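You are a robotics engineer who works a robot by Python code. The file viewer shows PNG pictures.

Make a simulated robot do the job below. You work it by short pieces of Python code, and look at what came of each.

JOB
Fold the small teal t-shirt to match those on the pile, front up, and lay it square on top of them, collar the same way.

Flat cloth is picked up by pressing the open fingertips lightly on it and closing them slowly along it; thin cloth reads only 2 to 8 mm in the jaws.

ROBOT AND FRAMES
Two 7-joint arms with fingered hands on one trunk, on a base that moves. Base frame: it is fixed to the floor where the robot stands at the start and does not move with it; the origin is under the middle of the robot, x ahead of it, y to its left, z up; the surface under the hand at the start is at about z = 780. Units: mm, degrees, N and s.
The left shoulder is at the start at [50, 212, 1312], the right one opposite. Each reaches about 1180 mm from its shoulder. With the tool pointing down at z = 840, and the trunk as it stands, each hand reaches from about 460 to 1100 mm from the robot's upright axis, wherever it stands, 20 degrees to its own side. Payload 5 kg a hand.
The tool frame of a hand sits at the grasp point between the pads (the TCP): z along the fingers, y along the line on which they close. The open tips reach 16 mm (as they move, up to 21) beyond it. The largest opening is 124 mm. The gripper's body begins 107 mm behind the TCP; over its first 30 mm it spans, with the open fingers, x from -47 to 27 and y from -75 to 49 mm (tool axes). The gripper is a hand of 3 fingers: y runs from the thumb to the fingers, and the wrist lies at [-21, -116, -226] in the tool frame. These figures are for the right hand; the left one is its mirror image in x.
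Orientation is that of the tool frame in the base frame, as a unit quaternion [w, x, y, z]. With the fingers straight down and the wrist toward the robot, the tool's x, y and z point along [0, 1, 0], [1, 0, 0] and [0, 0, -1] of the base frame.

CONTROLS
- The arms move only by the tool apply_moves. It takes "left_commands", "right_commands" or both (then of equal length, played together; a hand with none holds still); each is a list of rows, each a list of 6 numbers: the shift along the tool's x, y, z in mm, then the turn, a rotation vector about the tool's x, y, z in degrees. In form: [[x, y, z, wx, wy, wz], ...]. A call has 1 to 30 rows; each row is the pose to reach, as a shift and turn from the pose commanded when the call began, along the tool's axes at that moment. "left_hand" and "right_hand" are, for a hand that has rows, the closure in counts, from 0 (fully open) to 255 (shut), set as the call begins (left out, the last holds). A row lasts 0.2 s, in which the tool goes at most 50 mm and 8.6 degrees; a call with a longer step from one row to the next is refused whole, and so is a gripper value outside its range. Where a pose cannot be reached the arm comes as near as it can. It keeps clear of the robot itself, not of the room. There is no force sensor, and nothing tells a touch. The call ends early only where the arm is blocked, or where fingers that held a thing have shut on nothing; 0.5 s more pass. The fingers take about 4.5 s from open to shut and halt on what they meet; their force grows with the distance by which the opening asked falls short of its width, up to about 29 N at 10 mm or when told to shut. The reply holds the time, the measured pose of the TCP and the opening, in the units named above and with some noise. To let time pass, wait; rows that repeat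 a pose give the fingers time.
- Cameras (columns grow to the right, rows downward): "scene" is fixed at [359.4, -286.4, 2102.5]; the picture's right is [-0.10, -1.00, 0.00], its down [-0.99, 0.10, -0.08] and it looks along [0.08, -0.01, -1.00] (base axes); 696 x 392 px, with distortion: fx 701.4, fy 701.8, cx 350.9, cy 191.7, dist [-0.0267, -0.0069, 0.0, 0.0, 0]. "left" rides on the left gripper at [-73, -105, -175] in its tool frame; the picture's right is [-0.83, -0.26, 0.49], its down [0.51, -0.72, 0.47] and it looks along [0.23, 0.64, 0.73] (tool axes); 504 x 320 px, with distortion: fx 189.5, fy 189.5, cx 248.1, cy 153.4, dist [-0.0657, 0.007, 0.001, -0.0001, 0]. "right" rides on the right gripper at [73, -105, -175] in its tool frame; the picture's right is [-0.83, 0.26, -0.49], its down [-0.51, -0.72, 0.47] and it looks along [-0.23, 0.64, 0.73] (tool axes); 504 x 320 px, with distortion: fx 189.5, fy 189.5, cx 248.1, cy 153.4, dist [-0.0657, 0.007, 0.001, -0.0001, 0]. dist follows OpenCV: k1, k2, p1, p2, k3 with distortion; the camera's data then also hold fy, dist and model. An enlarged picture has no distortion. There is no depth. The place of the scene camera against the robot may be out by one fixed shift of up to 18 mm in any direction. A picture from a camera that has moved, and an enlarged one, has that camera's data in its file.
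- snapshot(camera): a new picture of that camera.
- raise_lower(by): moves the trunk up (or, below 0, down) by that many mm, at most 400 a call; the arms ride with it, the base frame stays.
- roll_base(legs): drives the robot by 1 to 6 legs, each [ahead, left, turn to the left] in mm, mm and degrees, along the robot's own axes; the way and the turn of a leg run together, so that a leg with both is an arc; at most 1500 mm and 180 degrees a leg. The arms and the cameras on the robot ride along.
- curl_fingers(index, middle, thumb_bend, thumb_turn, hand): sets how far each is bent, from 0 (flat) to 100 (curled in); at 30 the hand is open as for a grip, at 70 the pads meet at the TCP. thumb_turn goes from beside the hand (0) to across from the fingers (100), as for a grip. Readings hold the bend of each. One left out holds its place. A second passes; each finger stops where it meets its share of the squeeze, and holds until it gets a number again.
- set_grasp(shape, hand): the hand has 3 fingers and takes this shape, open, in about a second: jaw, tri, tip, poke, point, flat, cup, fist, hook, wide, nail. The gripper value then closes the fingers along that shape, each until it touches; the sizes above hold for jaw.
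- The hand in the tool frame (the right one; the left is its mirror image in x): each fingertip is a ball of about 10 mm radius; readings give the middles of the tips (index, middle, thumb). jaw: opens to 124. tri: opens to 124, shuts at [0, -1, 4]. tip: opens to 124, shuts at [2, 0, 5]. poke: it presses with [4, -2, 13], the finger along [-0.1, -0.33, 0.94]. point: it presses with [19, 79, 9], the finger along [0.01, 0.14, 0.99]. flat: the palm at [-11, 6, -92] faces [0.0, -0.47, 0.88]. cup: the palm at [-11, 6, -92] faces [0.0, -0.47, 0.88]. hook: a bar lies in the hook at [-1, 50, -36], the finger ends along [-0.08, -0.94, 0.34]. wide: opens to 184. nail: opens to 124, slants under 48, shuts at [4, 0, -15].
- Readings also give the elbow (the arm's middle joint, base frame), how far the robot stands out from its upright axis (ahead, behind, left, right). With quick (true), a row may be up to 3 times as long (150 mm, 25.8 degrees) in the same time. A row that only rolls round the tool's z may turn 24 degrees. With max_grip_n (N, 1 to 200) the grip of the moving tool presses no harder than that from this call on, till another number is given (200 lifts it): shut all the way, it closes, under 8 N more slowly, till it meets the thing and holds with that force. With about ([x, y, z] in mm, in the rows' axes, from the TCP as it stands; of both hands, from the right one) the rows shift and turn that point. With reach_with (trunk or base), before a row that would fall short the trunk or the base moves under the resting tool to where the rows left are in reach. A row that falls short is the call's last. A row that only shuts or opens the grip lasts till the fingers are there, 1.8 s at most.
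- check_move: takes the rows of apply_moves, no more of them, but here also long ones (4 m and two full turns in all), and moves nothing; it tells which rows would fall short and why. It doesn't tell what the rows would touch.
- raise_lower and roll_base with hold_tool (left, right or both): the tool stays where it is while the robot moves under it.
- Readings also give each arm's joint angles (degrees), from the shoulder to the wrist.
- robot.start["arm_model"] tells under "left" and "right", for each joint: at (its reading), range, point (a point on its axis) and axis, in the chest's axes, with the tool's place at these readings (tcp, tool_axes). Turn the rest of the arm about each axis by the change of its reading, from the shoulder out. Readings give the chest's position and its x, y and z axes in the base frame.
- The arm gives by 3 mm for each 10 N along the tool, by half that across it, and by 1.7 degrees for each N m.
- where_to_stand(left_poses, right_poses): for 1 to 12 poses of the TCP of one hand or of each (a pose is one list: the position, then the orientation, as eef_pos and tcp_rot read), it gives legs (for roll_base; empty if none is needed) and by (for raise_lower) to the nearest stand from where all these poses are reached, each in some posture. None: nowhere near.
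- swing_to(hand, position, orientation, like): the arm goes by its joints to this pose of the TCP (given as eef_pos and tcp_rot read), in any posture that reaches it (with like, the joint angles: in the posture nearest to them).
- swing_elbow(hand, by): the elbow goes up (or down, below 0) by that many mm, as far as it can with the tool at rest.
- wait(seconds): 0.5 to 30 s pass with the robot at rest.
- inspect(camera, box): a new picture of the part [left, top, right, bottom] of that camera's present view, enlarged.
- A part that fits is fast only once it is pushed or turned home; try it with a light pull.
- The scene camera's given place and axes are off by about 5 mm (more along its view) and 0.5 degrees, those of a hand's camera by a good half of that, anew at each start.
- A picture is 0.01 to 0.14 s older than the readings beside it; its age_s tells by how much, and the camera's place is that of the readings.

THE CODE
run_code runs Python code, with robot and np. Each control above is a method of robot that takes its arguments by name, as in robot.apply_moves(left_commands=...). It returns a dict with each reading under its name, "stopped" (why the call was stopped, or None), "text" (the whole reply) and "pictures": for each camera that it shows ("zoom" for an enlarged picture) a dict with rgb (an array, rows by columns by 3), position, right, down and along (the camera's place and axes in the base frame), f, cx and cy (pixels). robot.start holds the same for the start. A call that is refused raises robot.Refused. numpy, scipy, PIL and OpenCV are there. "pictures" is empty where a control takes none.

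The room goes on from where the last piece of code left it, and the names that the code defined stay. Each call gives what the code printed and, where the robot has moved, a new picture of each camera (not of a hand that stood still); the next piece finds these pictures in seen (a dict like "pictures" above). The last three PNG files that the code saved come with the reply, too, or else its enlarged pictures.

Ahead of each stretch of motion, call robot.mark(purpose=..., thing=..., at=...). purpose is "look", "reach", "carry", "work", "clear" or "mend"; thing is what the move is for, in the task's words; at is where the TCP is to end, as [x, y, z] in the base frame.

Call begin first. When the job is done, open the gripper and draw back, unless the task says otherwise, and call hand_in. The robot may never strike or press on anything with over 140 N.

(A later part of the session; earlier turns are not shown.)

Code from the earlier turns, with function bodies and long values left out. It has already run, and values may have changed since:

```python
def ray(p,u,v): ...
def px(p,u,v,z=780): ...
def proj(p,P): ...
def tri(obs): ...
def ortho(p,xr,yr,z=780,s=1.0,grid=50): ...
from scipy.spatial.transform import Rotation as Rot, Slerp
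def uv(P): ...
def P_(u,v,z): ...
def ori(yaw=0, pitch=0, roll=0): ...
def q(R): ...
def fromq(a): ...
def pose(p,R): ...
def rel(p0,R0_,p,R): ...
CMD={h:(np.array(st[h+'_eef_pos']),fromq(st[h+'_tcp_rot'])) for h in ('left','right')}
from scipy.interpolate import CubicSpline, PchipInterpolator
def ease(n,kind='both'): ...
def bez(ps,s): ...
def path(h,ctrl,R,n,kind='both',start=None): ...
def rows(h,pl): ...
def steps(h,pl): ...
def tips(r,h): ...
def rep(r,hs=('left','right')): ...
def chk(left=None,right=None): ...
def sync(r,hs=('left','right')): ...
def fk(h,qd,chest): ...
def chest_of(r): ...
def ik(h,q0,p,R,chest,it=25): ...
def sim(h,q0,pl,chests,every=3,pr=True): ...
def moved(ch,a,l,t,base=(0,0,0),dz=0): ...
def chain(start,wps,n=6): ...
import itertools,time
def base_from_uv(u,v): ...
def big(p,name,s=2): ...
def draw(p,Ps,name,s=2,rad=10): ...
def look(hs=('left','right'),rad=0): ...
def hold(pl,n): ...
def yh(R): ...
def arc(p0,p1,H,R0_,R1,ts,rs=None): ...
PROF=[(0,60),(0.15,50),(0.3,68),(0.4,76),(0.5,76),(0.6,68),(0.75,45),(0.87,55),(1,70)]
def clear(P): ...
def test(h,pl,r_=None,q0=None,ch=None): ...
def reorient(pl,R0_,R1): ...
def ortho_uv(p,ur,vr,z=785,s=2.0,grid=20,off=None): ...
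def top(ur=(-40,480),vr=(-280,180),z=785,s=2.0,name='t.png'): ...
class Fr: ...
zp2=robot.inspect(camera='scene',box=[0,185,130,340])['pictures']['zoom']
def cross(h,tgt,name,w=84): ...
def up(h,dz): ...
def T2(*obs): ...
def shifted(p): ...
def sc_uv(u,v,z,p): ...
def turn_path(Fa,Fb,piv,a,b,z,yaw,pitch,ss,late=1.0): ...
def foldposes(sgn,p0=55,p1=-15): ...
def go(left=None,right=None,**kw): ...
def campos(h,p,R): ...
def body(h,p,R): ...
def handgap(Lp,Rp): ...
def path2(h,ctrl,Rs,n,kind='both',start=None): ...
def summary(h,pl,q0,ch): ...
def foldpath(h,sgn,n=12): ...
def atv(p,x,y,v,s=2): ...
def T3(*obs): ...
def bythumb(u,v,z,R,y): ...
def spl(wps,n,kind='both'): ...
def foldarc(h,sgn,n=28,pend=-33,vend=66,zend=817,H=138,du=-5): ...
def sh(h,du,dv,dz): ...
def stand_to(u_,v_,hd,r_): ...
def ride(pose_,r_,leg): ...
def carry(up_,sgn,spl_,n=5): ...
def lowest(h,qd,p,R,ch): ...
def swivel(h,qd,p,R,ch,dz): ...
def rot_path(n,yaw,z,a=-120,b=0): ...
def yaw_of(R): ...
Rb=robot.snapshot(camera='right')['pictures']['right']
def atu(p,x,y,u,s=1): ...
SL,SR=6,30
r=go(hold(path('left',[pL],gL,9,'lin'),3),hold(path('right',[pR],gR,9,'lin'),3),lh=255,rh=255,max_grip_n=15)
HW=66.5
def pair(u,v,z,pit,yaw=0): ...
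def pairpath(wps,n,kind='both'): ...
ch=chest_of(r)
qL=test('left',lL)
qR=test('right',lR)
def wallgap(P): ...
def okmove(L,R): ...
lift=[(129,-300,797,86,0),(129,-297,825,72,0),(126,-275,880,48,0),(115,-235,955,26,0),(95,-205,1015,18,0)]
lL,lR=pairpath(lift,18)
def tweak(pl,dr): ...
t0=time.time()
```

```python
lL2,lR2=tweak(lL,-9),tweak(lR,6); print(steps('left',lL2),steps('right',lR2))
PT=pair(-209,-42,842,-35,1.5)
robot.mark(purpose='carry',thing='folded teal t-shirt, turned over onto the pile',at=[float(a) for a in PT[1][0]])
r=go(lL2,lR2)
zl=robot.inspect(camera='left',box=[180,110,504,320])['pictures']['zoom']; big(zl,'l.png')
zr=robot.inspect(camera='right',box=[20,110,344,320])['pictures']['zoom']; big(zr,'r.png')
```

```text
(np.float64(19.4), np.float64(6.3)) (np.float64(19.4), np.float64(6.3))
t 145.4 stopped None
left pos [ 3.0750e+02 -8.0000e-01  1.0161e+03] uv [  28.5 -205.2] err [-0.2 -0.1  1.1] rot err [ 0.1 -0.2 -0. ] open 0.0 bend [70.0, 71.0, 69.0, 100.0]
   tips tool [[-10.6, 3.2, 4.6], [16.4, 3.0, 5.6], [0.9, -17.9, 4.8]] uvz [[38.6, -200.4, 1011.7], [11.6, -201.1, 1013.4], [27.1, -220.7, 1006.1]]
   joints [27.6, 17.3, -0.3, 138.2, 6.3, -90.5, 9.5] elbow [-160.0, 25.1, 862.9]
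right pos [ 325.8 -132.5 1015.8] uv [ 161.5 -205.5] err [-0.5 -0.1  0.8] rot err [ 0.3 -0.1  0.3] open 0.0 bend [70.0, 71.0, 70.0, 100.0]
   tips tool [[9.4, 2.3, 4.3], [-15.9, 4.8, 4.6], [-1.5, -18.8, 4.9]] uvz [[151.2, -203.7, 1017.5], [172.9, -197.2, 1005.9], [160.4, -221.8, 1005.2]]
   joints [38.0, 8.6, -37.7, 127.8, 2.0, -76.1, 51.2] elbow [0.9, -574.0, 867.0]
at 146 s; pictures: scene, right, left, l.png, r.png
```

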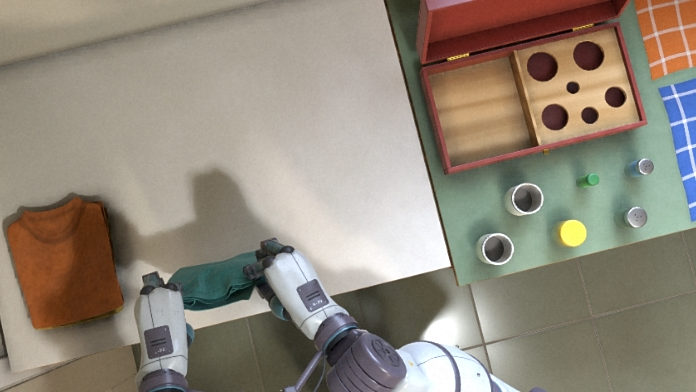

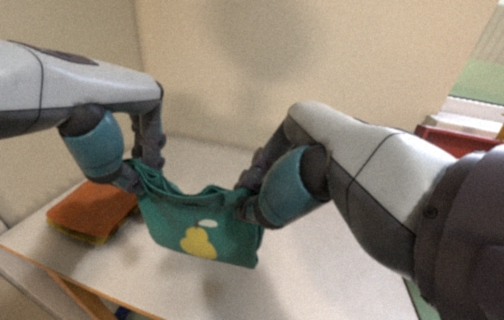

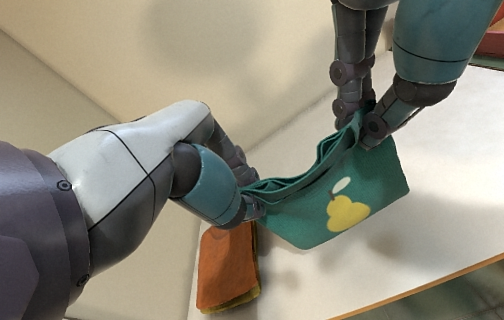

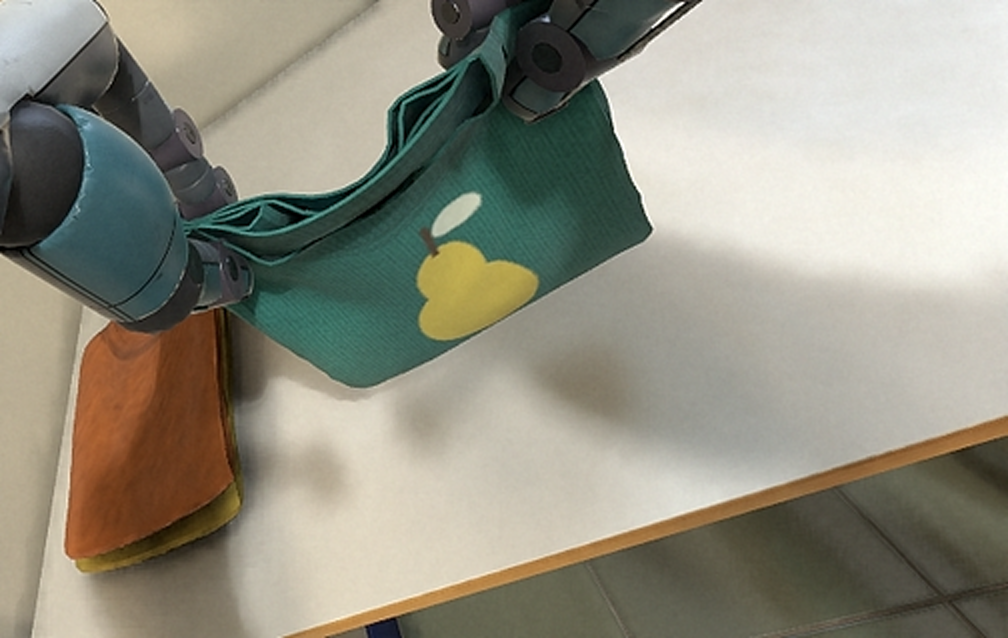

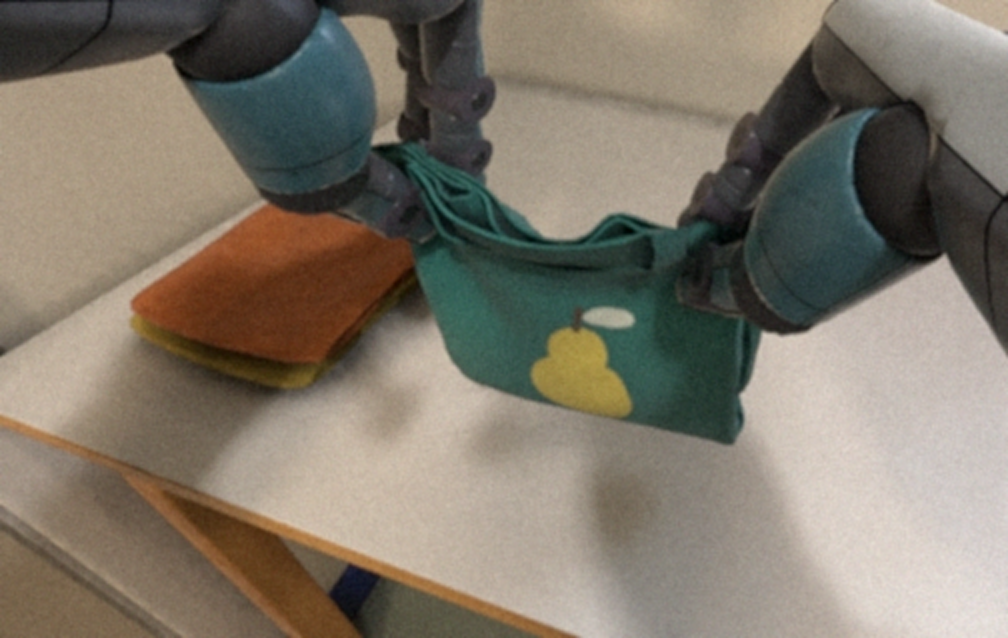

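```python
print('corner R',T3((zl,651/2,237/2),(zr,735/2,443/2)))
print('corner L',T3((zl,362/2,388/2),(zr,470/2,378/2)))
print('leaf',T3((zl,457/2,215/2),(zr,608/2,318/2)),'pear low',T3((zl,490/2,322/2),(zr,583/2,413/2)))
print('pile near-left',uv(px(zl,67/2,552/2,808)).round(),'near-right',uv(px(zl,236/2,484/2,808)).round(),'| R cam',uv(px(zr,132/2,303/2,808)).round(),uv(px(zr,322/2,360/2,808)).round())
print(T3((zl,67/2,552/2),(zr,132/2,303/2)),T3((zl,236/2,484/2),(zr,322/2,360/2)))
ch=chest_of(r); qL=r['left_joint angles']; qR=r['right_joint angles']
for leg in ([20,60,12],[30,40,15],[20,30,12],[40,20,15],[30,80,8]):
    bs=r['robot x, y, heading']; ch2=moved(ch,*leg,bs)
    sL=ride(CMD['left'],r,leg); sR=ride(CMD['right'],r,leg); m=uv((sL[0]+sR[0])/2)
    w=[(m[0],m[1],1015,18,leg[2]),(-203,-222,1012,18,1.5),(-203,-222,985,14,1.5),(-205,-140,940,-5,1.5),(-208,-75,875,-25,1.5),(-209,-42,842,-35,1.5)]
    cL,cR=pairpath(w,30)
    qd,E,Q,err=summary('right',cR,qR,ch2); print(leg,'mid',m.round(0),'R elb %.0f j6 %.0f err %.1f'%(Q[:,3].min(),Q[:,5].min(),err))
    for sw in (0,1):
        q0=lowest('left',qL,*sL,ch2) if sw else qL
        qd,out=sim('left',q0,cL,ch2,pr=False); Q=np.array([a for a,_ in out])
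        print('   L swing',sw,'q0',np.round(q0),'elbow u',min(uv(P[3])[0] for _,P in out).round(),'gap',round(min(wallgap(P) for _,P in out)),'pile',round(min(clear(P)[2] for _,P in out)),'elb %.0f j6 %.0f'%(Q[:,3].min(),Q[:,5].min()))
```

```text
corner R (array([ 184.3, -200.3,  855.4]), array([0.9, 0.9]))
corner L (array([  19.7, -212.9,  860.5]), array([1.9, 1.9]))
leaf (array([ 117.5, -222.9,  966.5]), array([1.3, 1.3])) pear low (array([ 100.6, -221.4,  881.6]), array([2.8, 2.8]))
pile near-left [-287. -205.] near-right [-112. -208.] | R cam [-285. -213.] [-115. -209.]
(array([-231.1, -228.4,  851.1]), array([3.2, 3.2])) (array([ -96.7, -217.6,  829.3]), array([0.4, 0.4]))
[20, 60, 12] mid [ -88. -239.] R elb 57 j6 -86 err 0.3
   L swing 0 q0 [ 28.  17.  -0. 138.   6. -90.  10.] elbow u -241.0 gap -2 pile 168 elb 52 j6 -99
   L swing 1 q0 [ 29.   1.   8. 138.   1. -92.  -8.] elbow u -160.0 gap 28 pile 159 elb 52 j6 -102
[30, 40, 15] mid [ -96. -246.] R elb 59 j6 -86 err 0.3
   L swing 0 q0 [ 28.  17.  -0. 138.   6. -90.  10.] elbow u -227.0 gap 6 pile 172 elb 50 j6 -98
   L swing 1 q0 [ 29.   1.   8. 138.   1. -92.  -8.] elbow u -150.0 gap 28 pile 163 elb 50 j6 -101
[20, 30, 12] mid [ -58. -239.] R elb 52 j6 -84 err 0.2
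   L swing 0 q0 [ 28.  17.  -0. 138.   6. -90.  10.] elbow u -225.0 gap 7 pile 174 elb 49 j6 -97
   L swing 1 q0 [ 29.   1.   8. 138.   1. -92.  -8.] elbow u -147.0 gap 28 pile 164 elb 49 j6 -100
[40, 20, 15] mid [ -76. -236.] R elb 58 j6 -86 err 0.2
   L swing 0 q0 [ 28.  17.  -0. 138.   6. -90.  10.] elbow u -219.0 gap 11 pile 172 elb 50 j6 -97
   L swing 1 q0 [ 29.   1.   8. 138.   1. -92.  -8.] elbow u -142.0 gap 28 pile 162 elb 50 j6 -101
[30, 80, 8] mid [ -68. -208.] R elb 58 j6 -86 err 0.3
   L swing 0 q0 [ 28.  17.  -0. 138.   6. -90.  10.] elbow u -260.0 gap -11 pile 157 elb 61 j6 -101
   L swing 1 q0 [ 29.   1.   8. 138.   1. -92.  -8.] elbow u -173.0 gap 28 pile 146 elb 61 j6 -104
at 146 s; pictures: none, as the robot has not moved
```

```python
for leg in ([40,0,20],[50,-20,22],[60,0,20],[60,-30,20],[50,10,24]):
    bs=r['robot x, y, heading']; ch2=moved(ch,*leg,bs)
    sL=ride(CMD['left'],r,leg); sR=ride(CMD['right'],r,leg); m=uv((sL[0]+sR[0])/2)
    w=[(m[0],m[1],1015,18,leg[2]),(-203,-222,1005,15,1.5),(-203,-222,980,10,1.5),(-205,-140,935,-8,1.5),(-208,-75,875,-25,1.5),(-209,-42,842,-35,1.5)]
    cL,cR=pairpath(w,30)
    qd,E,Q,err=summary('right',cR,qR,ch2); print(leg,'mid',m.round(0),'R elb %.0f j6 %.0f err %.1f'%(Q[:,3].min(),Q[:,5].min(),err),'Lwrist',uv(fk('left',qL,ch2)[2][5]).round())
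    for sw in (0,1):
        q0=lowest('left',qL,*sL,ch2) if sw else qL
        qd,out=sim('left',q0,cL,ch2,pr=False); Q=np.array([a for a,_ in out])
        print('   L swing',sw,'elbow u',min(uv(P[3])[0] for _,P in out).round(),'gap',round(min(wallgap(P) for _,P in out)),'elb %.0f j6 %.0f'%(Q[:,3].min(),Q[:,5].min()))
```

```text
[40, 0, 20] mid [-102. -268.] R elb 60 j6 -86 err 0.3 Lwrist [-100. -460.]
   L swing 0 elbow u -201.0 gap 20 elb 40 j6 -95
   L swing 1 elbow u -129.0 gap 28 elb 40 j6 -99
[50, -20, 22] mid [ -99. -272.] R elb 61 j6 -86 err 0.2 Lwrist [ -91. -464.]
   L swing 0 elbow u -188.0 gap 27 elb 37 j6 -94
   L swing 1 elbow u -119.0 gap 28 elb 37 j6 -98
[60, 0, 20] mid [-102. -248.] R elb 64 j6 -87 err 0.3 Lwrist [-100. -440.]
   L swing 0 elbow u -205.0 gap 18 elb 48 j6 -97
   L swing 1 elbow u -132.0 gap 28 elb 48 j6 -100
[60, -30, 20] mid [ -72. -248.] R elb 59 j6 -86 err 0.2 Lwrist [ -70. -440.]
   L swing 0 elbow u -187.0 gap 28 elb 43 j6 -95
   L swing 1 elbow u -117.0 gap 28 elb 43 j6 -99
[50, 10, 24] mid [-146. -287.] R elb 68 j6 -89 err 0.3 Lwrist [-131. -478.]
   L swing 0 elbow u -202.0 gap 19 elb 40 j6 -95
   L swing 1 elbow u -131.0 gap 28 elb 40 j6 -99
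at 146 s; pictures: none, as the robot has not moved
```

```python
robot.mark(purpose='carry',thing='folded teal t-shirt, turned over onto the pile',at=[float(a) for a in PT[1][0]])
r=robot.roll_base(legs=[[60,-30,20]]); LAST=r; sync(r); rep(r); print(r['robot x, y, heading'])
pl_,pr_=uv(CMD['left'][0]),uv(CMD['right'][0]); m=(pl_+pr_)/2; yw=np.degrees(np.arctan2(*(pr_-pl_)[::-1])); zz=(CMD['left'][0][2]+CMD['right'][0][2])/2
print(m,yw,np.linalg.norm(pr_-pl_),zz)
w=[(m[0],m[1],zz,18,yw),(-150,-232,1016,17,9),(-208,-226,1008,15,1.5)]
aL,aR=pairpath(w,12)
w2=[(-208,-226,1008,15,1.5),(-208,-222,980,10,1.5),(-208,-140,935,-8,1.5),(-209,-75,875,-25,1.5),(-210,-42,842,-35,1.5)]
bL,bR=pairpath(w2,18)
ch=chest_of(r)
qd,out=sim('left',r['left_joint angles'],aL+bL,ch,3); print('gaps',[round(wallgap(P)) for _,P in out])
test('right',aR+bR); chk(aL+bL,aR+bR)
```

```text
t 147.7 stopped None
left pos [ 216.4  165.1 1016.3] uv [-148.5 -272.2] err [0. 0. 0.] rot err [0. 0. 0.] open 0.0 bend [70.0, 71.0, 69.0, 100.0]
   tips tool [[-10.6, 3.2, 4.6], [16.4, 3.0, 5.6], [0.9, -17.9, 4.8]] uvz [[-140.8, -264.1, 1011.9], [-165.7, -274.3, 1013.6], [-144.3, -287.2, 1006.2]]
   joints [27.6, 17.3, -0.3, 138.2, 6.4, -90.5, 9.5] elbow [-229.0, 25.8, 862.9]
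right pos [ 279.6   48.5 1015.9] uv [ -24.2 -225.9] err [0. 0. 0.] rot err [0. 0. 0.] open 0.0 bend [70.0, 71.0, 70.0, 100.0]
   tips tool [[9.4, 2.3, 4.3], [-15.9, 4.8, 4.6], [-1.5, -18.8, 4.9]] uvz [[-34.5, -227.8, 1017.6], [-16.4, -214.1, 1006.0], [-19.6, -241.6, 1005.3]]
   joints [38.0, 8.4, -37.7, 127.8, 1.8, -76.4, 51.2] elbow [131.0, -477.1, 866.9]
[-192.7, -354.7, 28.4]
[ -86.332218   -249.03858993] 20.405944630905132 132.62654334634527 1016.0999999999999
left 3 [ 29.  20.   3. 135.  14. -88.   6.] elbow uvz [ -95. -733.] 872.0 wrist [-119. -432.] 1196.0 e0.000
left 6 [ 31.  23.   6. 129.  25. -84.  -0.] elbow uvz [-130. -731.] 889.0 wrist [-179. -418.] 1199.0 e0.000
left 9 [ 33.  27.   9. 122.  35. -82.  -7.] elbow uvz [-160. -729.] 906.0 wrist [-237. -405.] 1198.0 e0.000
left 12 [ 34.  29.   9. 118.  39. -81. -11.] elbow uvz [-174. -728.] 916.0 wrist [-268. -398.] 1197.0 e0.000
left 15 [ 35.  29.   7. 116.  37. -83. -11.] elbow uvz [-177. -723.] 919.0 wrist [-268. -380.] 1184.0 e0.001
left 18 [ 42.  29.  -0. 108.  34. -88. -10.] elbow uvz [-189. -677.] 937.0 wrist [-269. -315.] 1180.0 e0.000
left 21 [ 53.  26.  -9.  93.  31. -93. -10.] elbow uvz [-192. -598.] 969.0 wrist [-270. -213.] 1173.0 e0.000
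left 24 [ 62.  22. -16.  77.  28. -95. -12.] elbow uvz [-181. -533.] 1002.0 wrist [-272. -124.] 1145.0 e0.000
left 27 [ 70.  18. -21.  58.  25. -95. -15.] elbow uvz [-162. -472.] 1042.0 wrist [-274.  -49.] 1114.0 e0.000
left 30 [ 76.  14. -24.  44.  23. -93. -17.] elbow uvz [-146. -432.] 1078.0 wrist [-275.   -9.] 1094.0 e0.000
gaps [168, 158, 145, 130, 114, 98, 82, 68, 56, 46, 39, 36, 34, 32, 29, 28, 25, 23, 24, 25, 27, 28, 31, 39, 41, 41, 40, 40, 39, 39]
right clear jars/wall/pile+table [ 99. 305. 114.] at [ 0 29  0] elbow 62.0 127.0 j6 -87.0 j7 52.0 66.0 err 0.2 end [ 60. -14. -13.  62.  13. -86.  57.]
L steps (np.float64(21.9), np.float64(3.8))
R steps (np.float64(21.9), np.float64(3.8))
every row is in reach
at 148 s; pictures: scene, right, left
```

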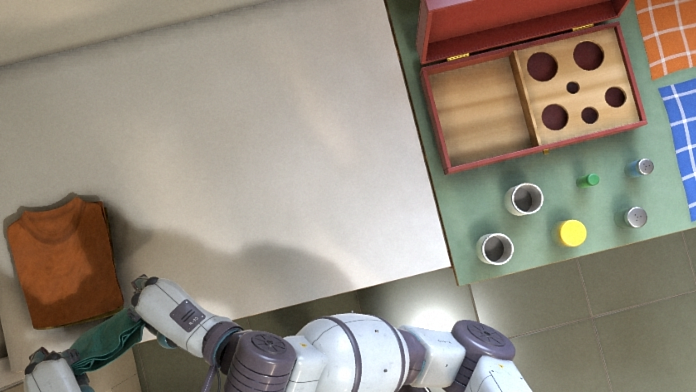

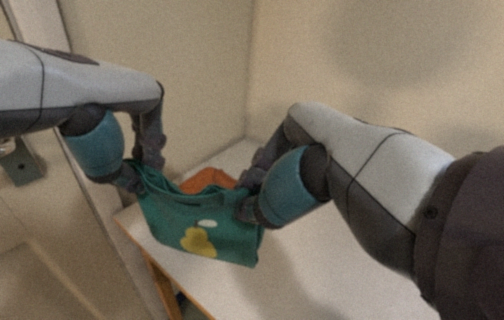

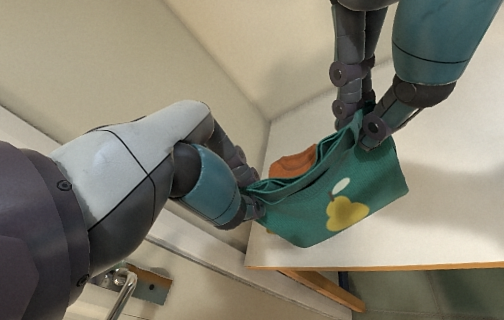

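```python
Ln=seen['left']; Rn=seen['right']
print('handle root',T3((Ln,121,276),(Rb,438,57)))
print('plate low corner',T3((Ln,171,279),(Rb,402,82)), T3((Ln,171,279),(Rn,46,177)))
print('table corner',uv(px(Ln,245,264,781)).round(),uv(px(Rn,115,212,781)).round())
za=robot.inspect(camera='left',box=[60,190,310,320])['pictures']['zoom']; big(za,'a.png')
zb=robot.inspect(camera='right',box=[0,110,200,260])['pictures']['zoom']; big(zb,'b.png')
```

```text
handle root (array([-342. , -381.2, 1023.1]), array([9.9, 9.9]))
plate low corner (array([-329.2, -370.4,  946.8]), array([19.1, 19.1])) (array([-328.2, -357.9,  958.1]), array([3.9, 3.9]))
table corner [-352. -279.] [-362. -280.]
at 149 s; pictures: a.png, b.png
```

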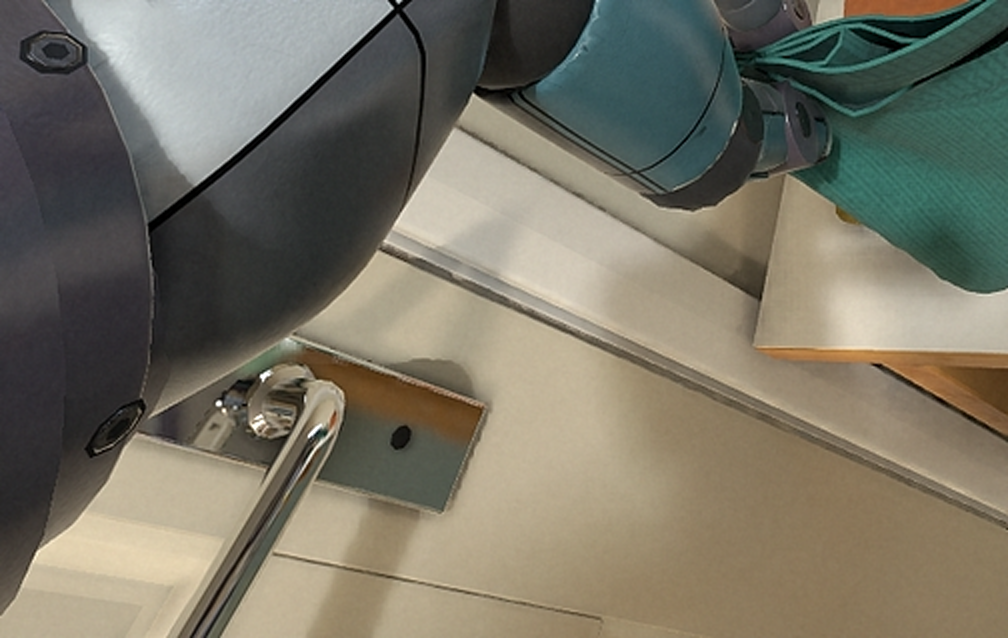

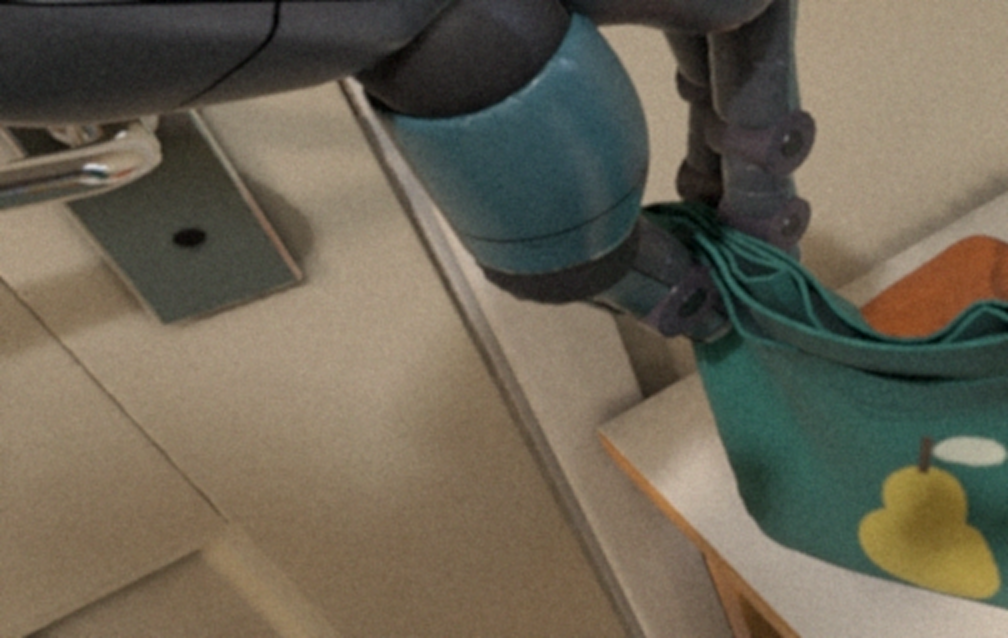

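```python
print(len(aL),len(bL))
for l,r in zip(aL+bL,aR+bR):
    print(np.round(uv(l[0]),1),np.round(l[0][2],1),np.round(uv(r[0]),1),np.round(r[0][2],1))
print({k:v for k,v in LAST.items() if k not in('pictures','text')})
```

```text
12 18
[-153.1 -269.8] 1016.1 [ -27.8 -225.3] 1016.1
[-160.9 -265.8] 1016.1 [ -34.4 -224.4] 1016.1
[-171.2 -260.6] 1016.1 [ -43.5 -223.4] 1016.1
[-183.5 -254.8] 1016.1 [ -54.5 -222.4] 1016.1
[-197. -249.] 1016.0 [ -66.9 -221.7] 1016.0
[-211.3 -243.8] 1016.0 [ -80.2 -221.5] 1016.0
[-225.5 -239.4] 1015.6 [ -93.7 -221.8] 1015.6
[-239.2 -235.5] 1014.3 [-106.9 -222.2] 1014.3
[-251.6 -232.3] 1012.3 [-118.9 -222.7] 1012.3
[-262.1 -230. ] 1010.4 [-129.2 -223.3] 1010.4
[-269.9 -228.5] 1008.9 [-137.  -223.9] 1008.9
[-274.5 -227.7] 1008.0 [-141.5 -224.3] 1008.0
[-274.5 -227.5] 1002.0 [-141.5 -224.1] 1002.0
[-274.5 -226.5] 992.7 [-141.5 -223.1] 992.7
[-274.5 -224.4] 982.2 [-141.5 -220.9] 982.2
[-274.5 -219.8] 973.1 [-141.5 -216.3] 973.1
[-274.5 -209.2] 964.9 [-141.5 -205.7] 964.9
[-274.5 -192.9] 957.3 [-141.5 -189.4] 957.3
[-274.5 -173. ] 949.8 [-141.5 -169.5] 949.8
[-274.5 -152.8] 941.4 [-141.5 -149.3] 941.4
[-274.5 -136. ] 930.8 [-141.5 -132.5] 930.8
[-274.6 -121.1] 918.3 [-141.7 -117.6] 918.3
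[-274.8 -107. ] 905.1 [-141.9 -103.5] 905.1
[-275.1  -93.8] 891.9 [-142.1  -90.3] 891.9
[-275.4  -81.6] 879.7 [-142.4  -78.1] 879.7
[-275.6  -70.5] 868.9 [-142.7  -67. ] 868.9
[-275.9  -60.9] 859.5 [-142.9  -57.5] 859.5
[-276.1  -53.2] 851.6 [-143.2  -49.7] 851.6
[-276.3  -47.4] 845.7 [-143.4  -43.9] 845.7
[-276.5  -43.7] 842.0 [-143.5  -40.3] 842.0
{'stopped': None, 'time': 147.7, 'left_eef_pos': [216.4, 165.1, 1016.3], 'left_tcp_rot': [0.036, 0.496, 0.852, 0.163], 'left_opening': 0.0, 'left_shape': 'jaw', 'left_bend': [70.0, 71.0, 69.0, 100.0], 'left_fingertips': [[-10.6, 3.2, 4.6], [16.4, 3.0, 5.6], [0.9, -17.9, 4.8]], 'left_joint angles': [27.6, 17.3, -0.3, 138.2, 6.4, -90.5, 9.5], 'left_elbow': [-229.0, 25.8, 862.9], 'right_eef_pos': [279.6, 48.5, 1015.9], 'right_tcp_rot': [-0.143, 0.452, 0.841, 0.262], 'right_opening': 0.0, 'right_shape': 'jaw', 'right_bend': [70.0, 71.0, 70.0, 100.0], 'right_fingertips': [[9.4, 2.3, 4.3], [-15.9, 4.8, 4.6], [-1.5, -18.8, 4.9]], 'right_joint angles': [38.0, 8.4, -37.7, 127.8, 1.8, -76.4, 51.2], 'right_elbow': [131.0, -477.1, 866.9], 'trunk travel left (down, up)': [-498.0, 65.0], 'robot x, y, heading': [-192.7, -354.7, 28.4], 'stands out': [660.0, 260.0, 430.0, 350.0], 'chest position': [-164.8, -340.9, 1317.7], 'chest axes': [[0.8286, 0.4461, -0.3383], [-0.474, 0.8805, 0.0], [0.2979, 0.1603, 0.941]]}
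at 149 s; pictures: none, as the robot has not moved
```

```python
s=robot.snapshot(camera='scene'); print(s['text'][:300])
big(s['pictures']['scene'],'s.png')
zz=look()
print(steps('left',aL),steps('right',aR))
print(robot.check_move(left_commands=rows('left',aL),right_commands=rows('right',aR))['text'][:400])
```

```text
taken
(np.float64(15.2), np.float64(2.3)) (np.float64(13.5), np.float64(2.3))
every row is in reach
left fingertips at the last pose, as now bent (base frame): [[249.0, 288.0, 1002.0], [244.0, 312.0, 1005.0], [227.0, 294.0, 998.0]]
right fingertips at the last pose, as now bent (base frame): [[266.0, 176.0, 1008.0], [275.0, 155.0, 997.0], [248.0, 164.0, 998.0]]
at 149 s; pictures: scene, s.png, l.png, r.png
```

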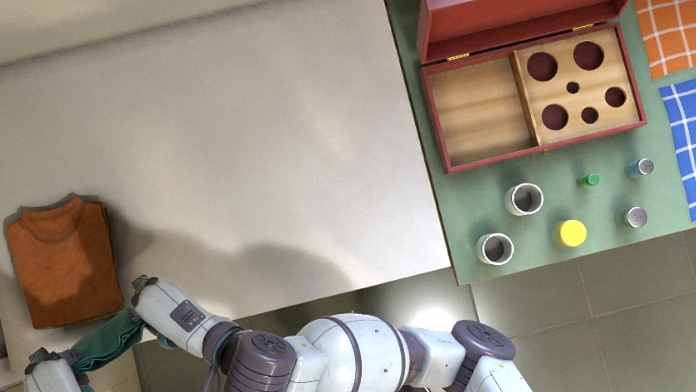

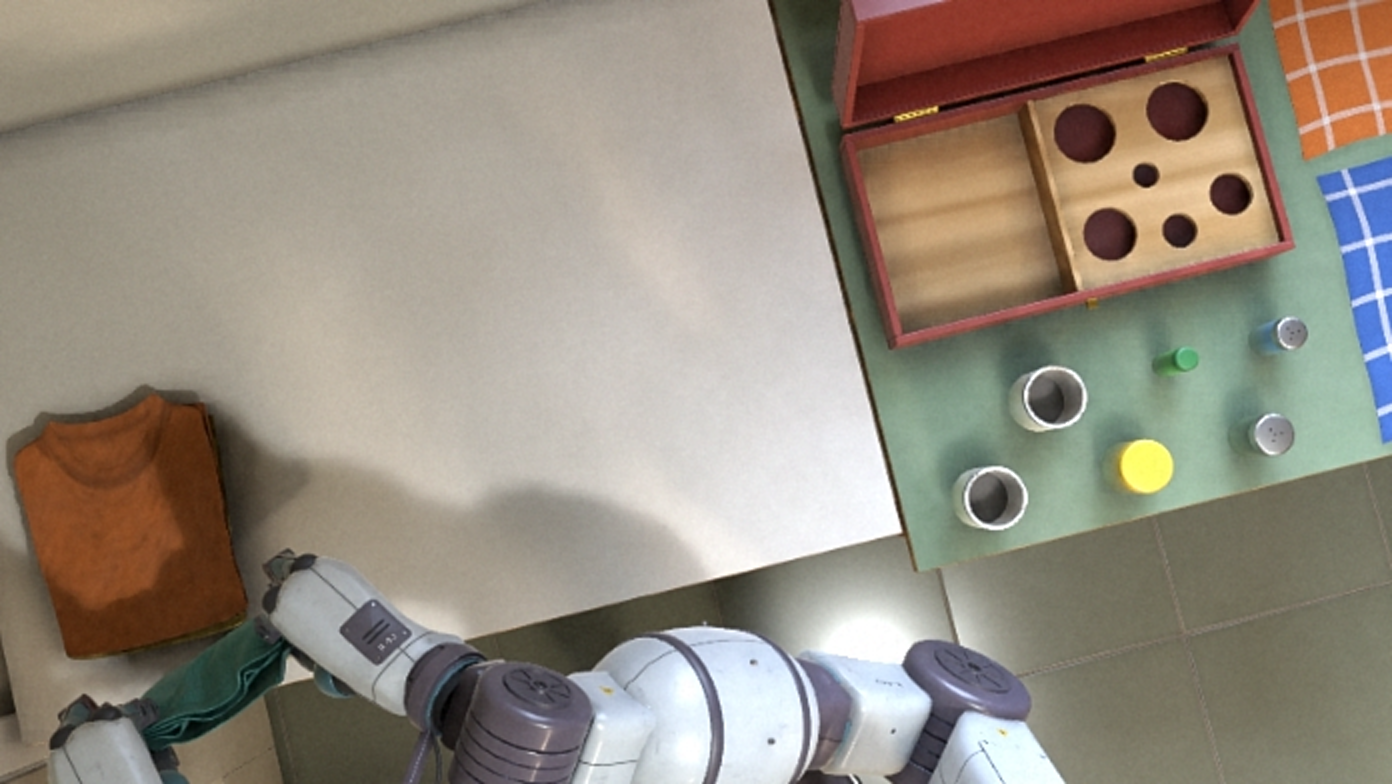

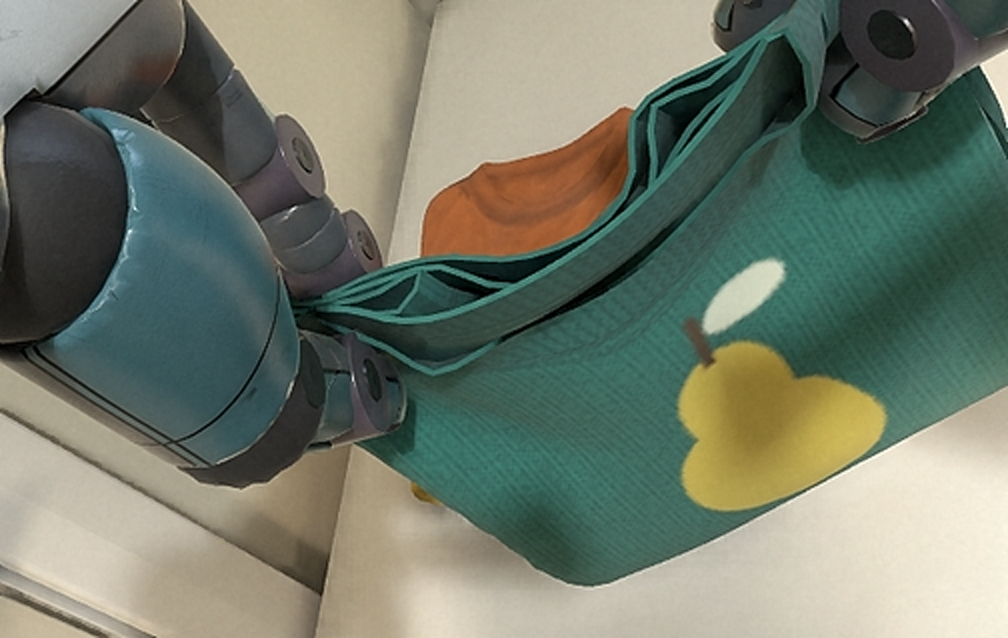

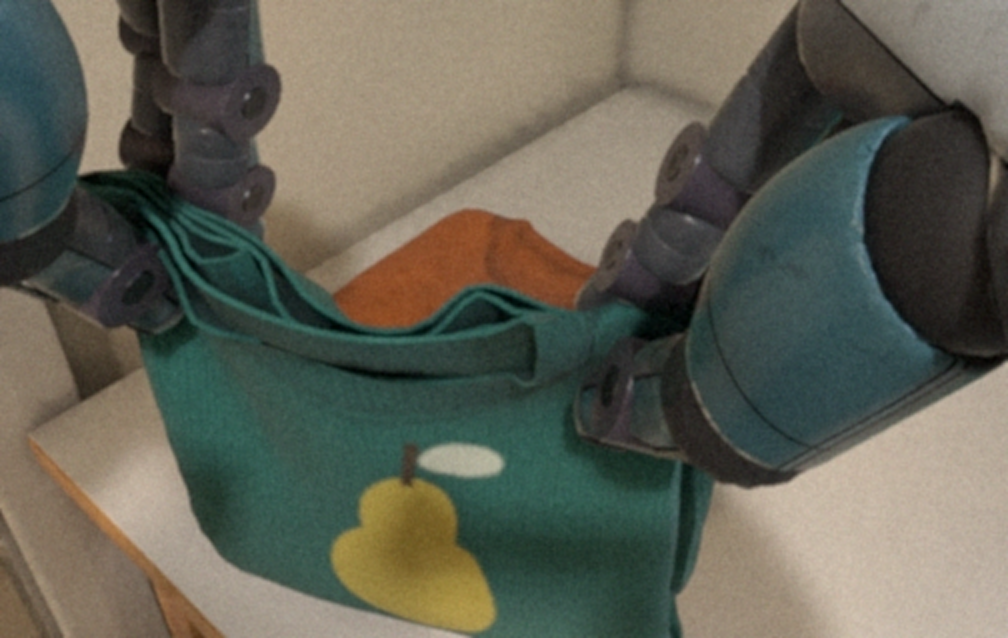

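```python
robot.mark(purpose='carry',thing='folded teal t-shirt',at=[float(x) for x in bR[-1][0]])
r=go(aL,aR); LAST=r
print(r['text'])
e=np.array(r['left_elbow']); print('left elbow uv',uv(e),e[2])
t,Rt,P,A=fk('left',np.array(r['left_joint angles']),chest_of(r)); print('wallgap',wallgap(P))
zz=look()
```

```text
t 152.4 stopped None
left pos [ 243.5  297.2 1007.5] uv [-275.5 -226.8] err [ 0.8  1.1 -0.5] rot err [ 0.   0.1 -0.1] open 0.0 bend [70.0, 71.0, 69.0, 100.0]
   tips tool [[-10.6, 3.2, 4.6], [16.4, 3.0, 5.6], [0.9, -17.9, 4.8]] uvz [[-265.5, -222.0, 1002.8], [-292.5, -223.3, 1004.6], [-276.5, -242.9, 998.4]]
   joints [34.1, 28.9, 9.4, 118.1, 38.9, -80.8, -10.9] elbow [-238.9, 128.0, 916.9]
right pos [ 265.4  165.2 1006.9] uv [-141.7 -223.6] err [ 0.6  0.3 -1.1] rot err [ 0.1 -0.3  0.3] open 0.0 bend [69.0, 70.0, 70.0, 100.0]
   tips tool [[8.6, 5.7, 5.3], [-15.5, 5.0, 5.9], [-1.2, -17.0, 4.1]] uvz [[-152.0, -218.4, 1008.1], [-131.5, -215.1, 995.8], [-142.3, -239.0, 998.4]]
   joints [50.2, -1.4, -54.0, 111.7, -18.5, -88.5, 77.6] elbow [162.9, -358.9, 909.0]
time: 152.4
left_eef_pos: [243.5, 297.2, 1007.5]
left_tcp_rot: [0.044, 0.635, 0.76, 0.133]
left_opening: 0.0
left_shape: jaw
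left_bend: [70.0, 71.0, 69.0, 100.0]
left_fingertips: [[-10.6, 3.2, 4.6], [16.4, 3.0, 5.6], [0.9, -17.9, 4.8]]
left_joint angles: [34.1, 28.9, 9.4, 118.1, 38.9, -80.8, -10.9]
left_elbow: [-238.9, 128.0, 916.9]
right_eef_pos: [265.4, 165.2, 1006.9]
right_tcp_rot: [-0.114, 0.59, 0.755, 0.264]
right_opening: 0.0
right_shape: jaw
right_bend: [69.0, 70.0, 70.0, 100.0]
right_fingertips: [[8.6, 5.7, 5.3], [-15.5, 5.0, 5.9], [-1.2, -17.0, 4.1]]
right_joint angles: [50.2, -1.4, -54.0, 111.7, -18.5, -88.5, 77.6]
right_elbow: [162.9, -358.9, 909.0]
left joints allow a turn about the tool's z of: [200.0, -40.0]
right joints allow a turn about the tool's z of: [50.0, -110.0]
trunk travel left (down, up): [-498.0, 65.0]
robot x, y, heading: [-192.4, -354.6, 28.4]
stands out: [740.0, 260.0, 530.0, 290.0]
chest position: [-163.4, -340.2, 1317.8]
chest axes: [[0.8282, 0.4462, -0.339], [-0.4743, 0.8804, 0.0001], [0.2985, 0.1607, 0.9408]]
left elbow uv [-175.53095201 -728.16762877] 916.9
wallgap 34.50078327090506
at 153 s; pictures: scene, right, left, l.png, r.png
```

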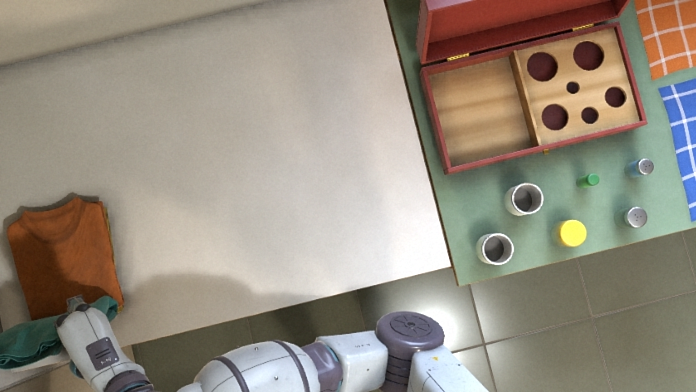

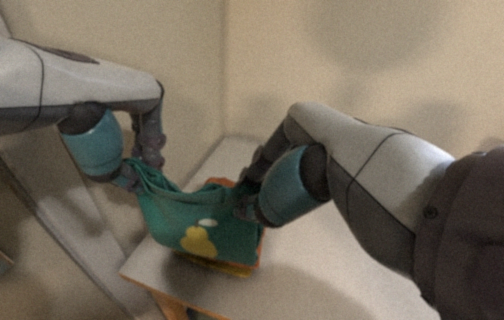

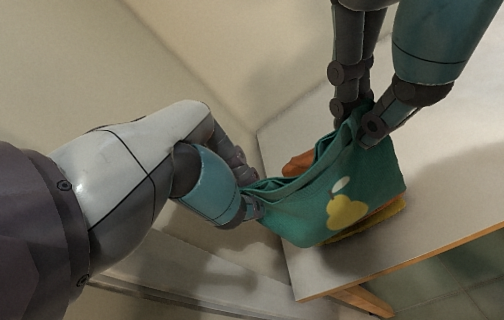

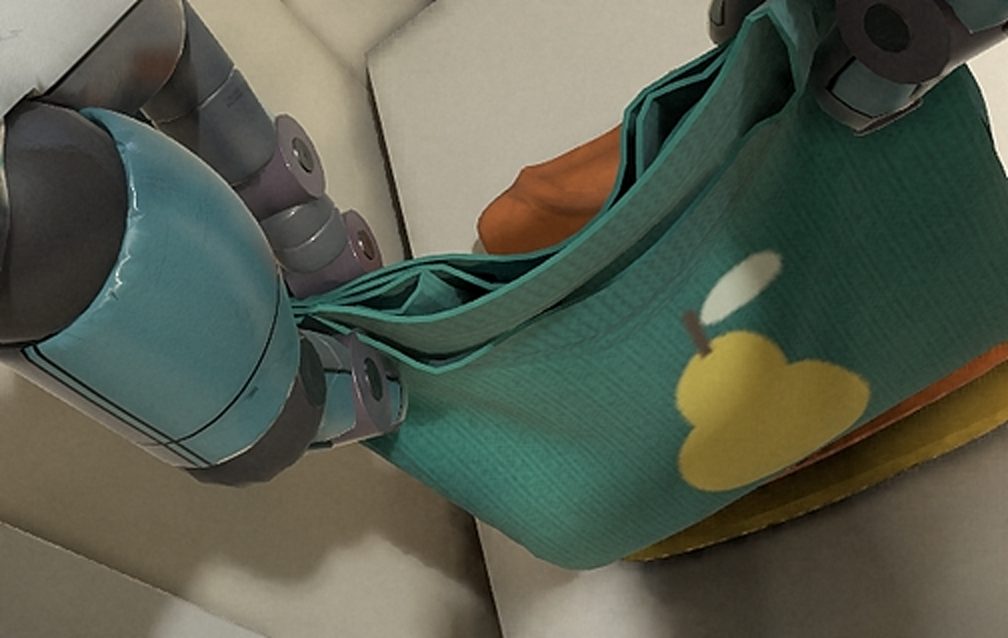

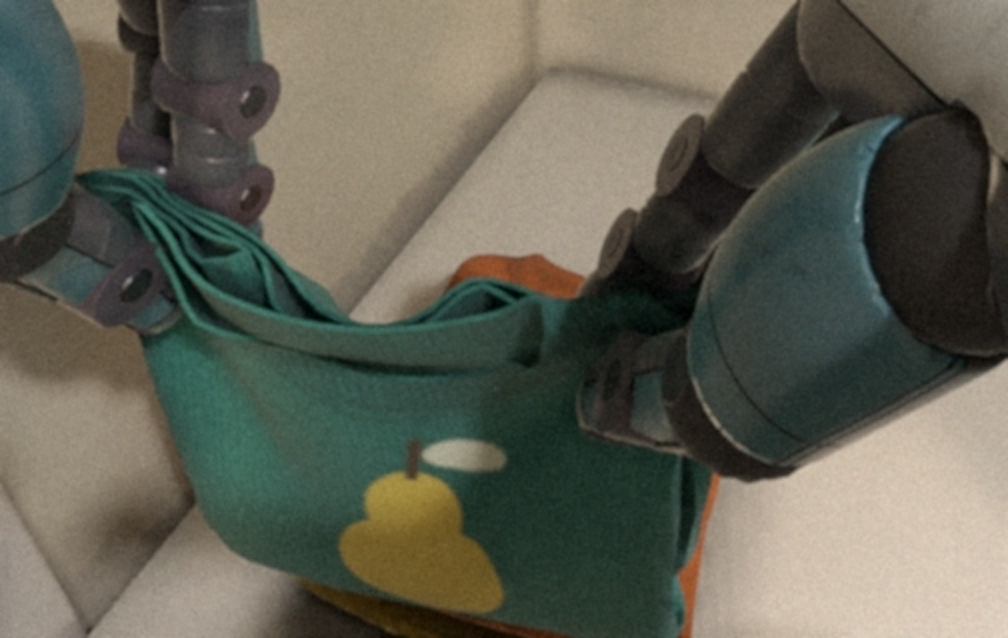

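```python
zl=robot.inspect(camera='left',box=[270,160,430,262])['pictures']['zoom']; big(zl,'l.png')
zr=robot.inspect(camera='right',box=[135,195,285,290])['pictures']['zoom']; big(zr,'r.png')
print(zl['rgb'].shape,zr['rgb'].shape)
for z in (zl,zr): print(np.round(uv(z['position'])),z['position'][2])
```

```text
(319, 504, 3) (319, 504, 3)
[-180. -369.] 1140.5
[-113. -374.] 1160.6
at 153 s; pictures: l.png, r.png
```

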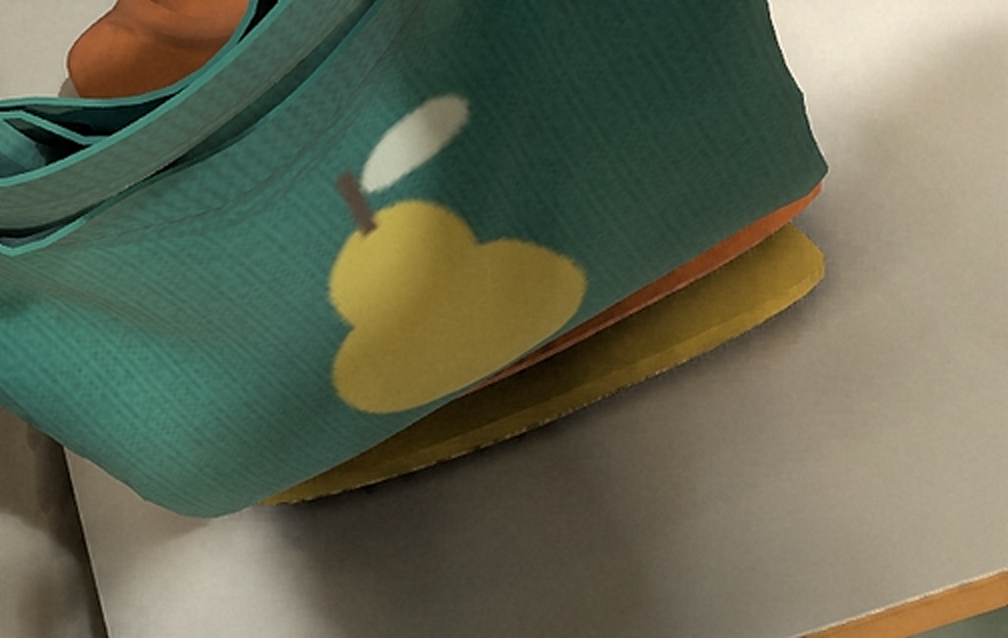

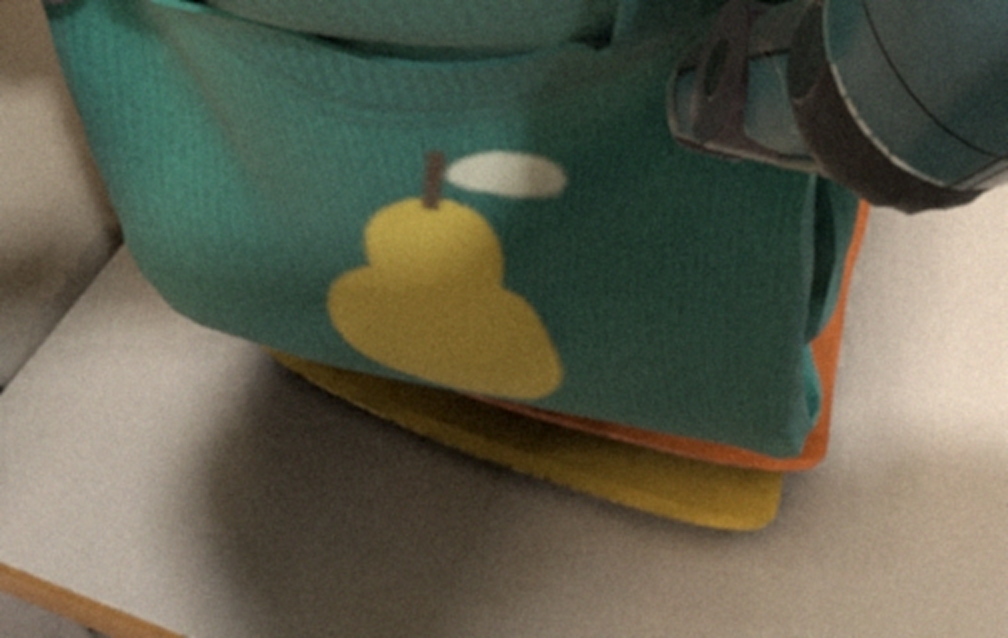

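```python
def TT(a,b,A=None,B=None): 
    return T3((A or zl,a[0]/2,a[1]/2),(B or zr,b[0]/2,b[1]/2))
for n,a,b in [('teal R corner',(828,175),(795,455)),('orange R',(818,195),(820,462)),('yellow R',(822,270),(770,523)),('stem top',(345,175),(435,153)),('leaf tip',(467,105),(566,178)),('teal L corner',(200,517),(185,315)),('pear R',(585,285),(563,380)),('pear L',(335,385),(329,305)),('pear notchR',(477,243),(503,288)),('pear notchL',(352,327),(369,265))]:
    print(n,*TT(a,b))
for z0 in (785,795,805,815,825):
    print(z0,'yellow edge L',[np.round(uv(px(zl,x/2,y/2,z0))) for x,y in [(270,502),(500,440),(700,355),(820,280)]],'orange',[np.round(uv(px(zl,x/2,y/2,z0))) for x,y in [(490,383),(650,305),(810,205)]])
    print(z0,'yellow edge R',[np.round(uv(px(zr,x/2,y/2,z0))) for x,y in [(275,355),(500,465),(750,530)]],'orange',[np.round(uv(px(zr,x/2,y/2,z0))) for x,y in [(490,403),(650,450),(800,470)]])
big(zp2,'p.png')
```

```text
teal R corner [-120.9 -226.8  857.6] [1.5 1.5]
orange R [-114.9 -201.7  803.7] [0.3 0.3]
yellow R [-124.7 -215.4  792.4] [1.5 1.5]
stem top [-198.9 -246.5  964.2] [1.8 1.8]
leaf tip [-175.3 -238.4  955.8] [1.1 1.1]
teal L corner [-290.4 -235.4  840.5] [3. 3.]
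pear R [-175.6 -240.8  884.3] [1.6 1.6]
pear L [-229.3 -248.4  900.3] [3. 3.]
pear notchR [-188.  -243.2  919.8] [2.1 2.1]
pear notchL [-217.4 -247.9  919.6] [2.1 2.1]
785 yellow edge L [array([-288., -211.]), array([-218., -219.]), array([-161., -218.]), array([-126., -213.])] orange [array([-212., -204.]), array([-163., -201.]), array([-114., -194.])]
785 yellow edge R [array([-286., -217.]), array([-205., -224.]), array([-130., -217.])] orange [array([-216., -209.]), array([-165., -206.]), array([-120., -197.])]
795 yellow edge L [array([-285., -215.]), array([-216., -224.]), array([-161., -223.]), array([-127., -217.])] orange [array([-211., -208.]), array([-164., -206.]), array([-116., -199.])]
795 yellow edge R [array([-281., -221.]), array([-203., -228.]), array([-129., -222.])] orange [array([-213., -213.]), array([-163., -211.]), array([-120., -202.])]
805 yellow edge L [array([-282., -220.]), array([-215., -228.]), array([-162., -227.]), array([-129., -221.])] orange [array([-210., -213.]), array([-164., -211.]), array([-118., -204.])]
805 yellow edge R [array([-276., -225.]), array([-200., -232.]), array([-129., -226.])] orange [array([-210., -218.]), array([-162., -215.]), array([-120., -207.])]
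815 yellow edge L [array([-279., -224.]), array([-214., -232.]), array([-162., -231.]), array([-130., -226.])] orange [array([-209., -218.]), array([-165., -215.]), array([-120., -208.])]
815 yellow edge R [array([-272., -230.]), array([-198., -236.]), array([-128., -230.])] orange [array([-208., -222.]), array([-160., -220.]), array([-120., -211.])]
825 yellow edge L [array([-276., -229.]), array([-213., -236.]), array([-163., -235.]), array([-132., -230.])] orange [array([-208., -222.]), array([-165., -220.]), array([-122., -213.])]
825 yellow edge R [array([-267., -234.]), array([-195., -240.]), array([-128., -234.])] orange [array([-205., -227.]), array([-159., -224.]), array([-119., -216.])]
at 153 s; pictures: p.png
```

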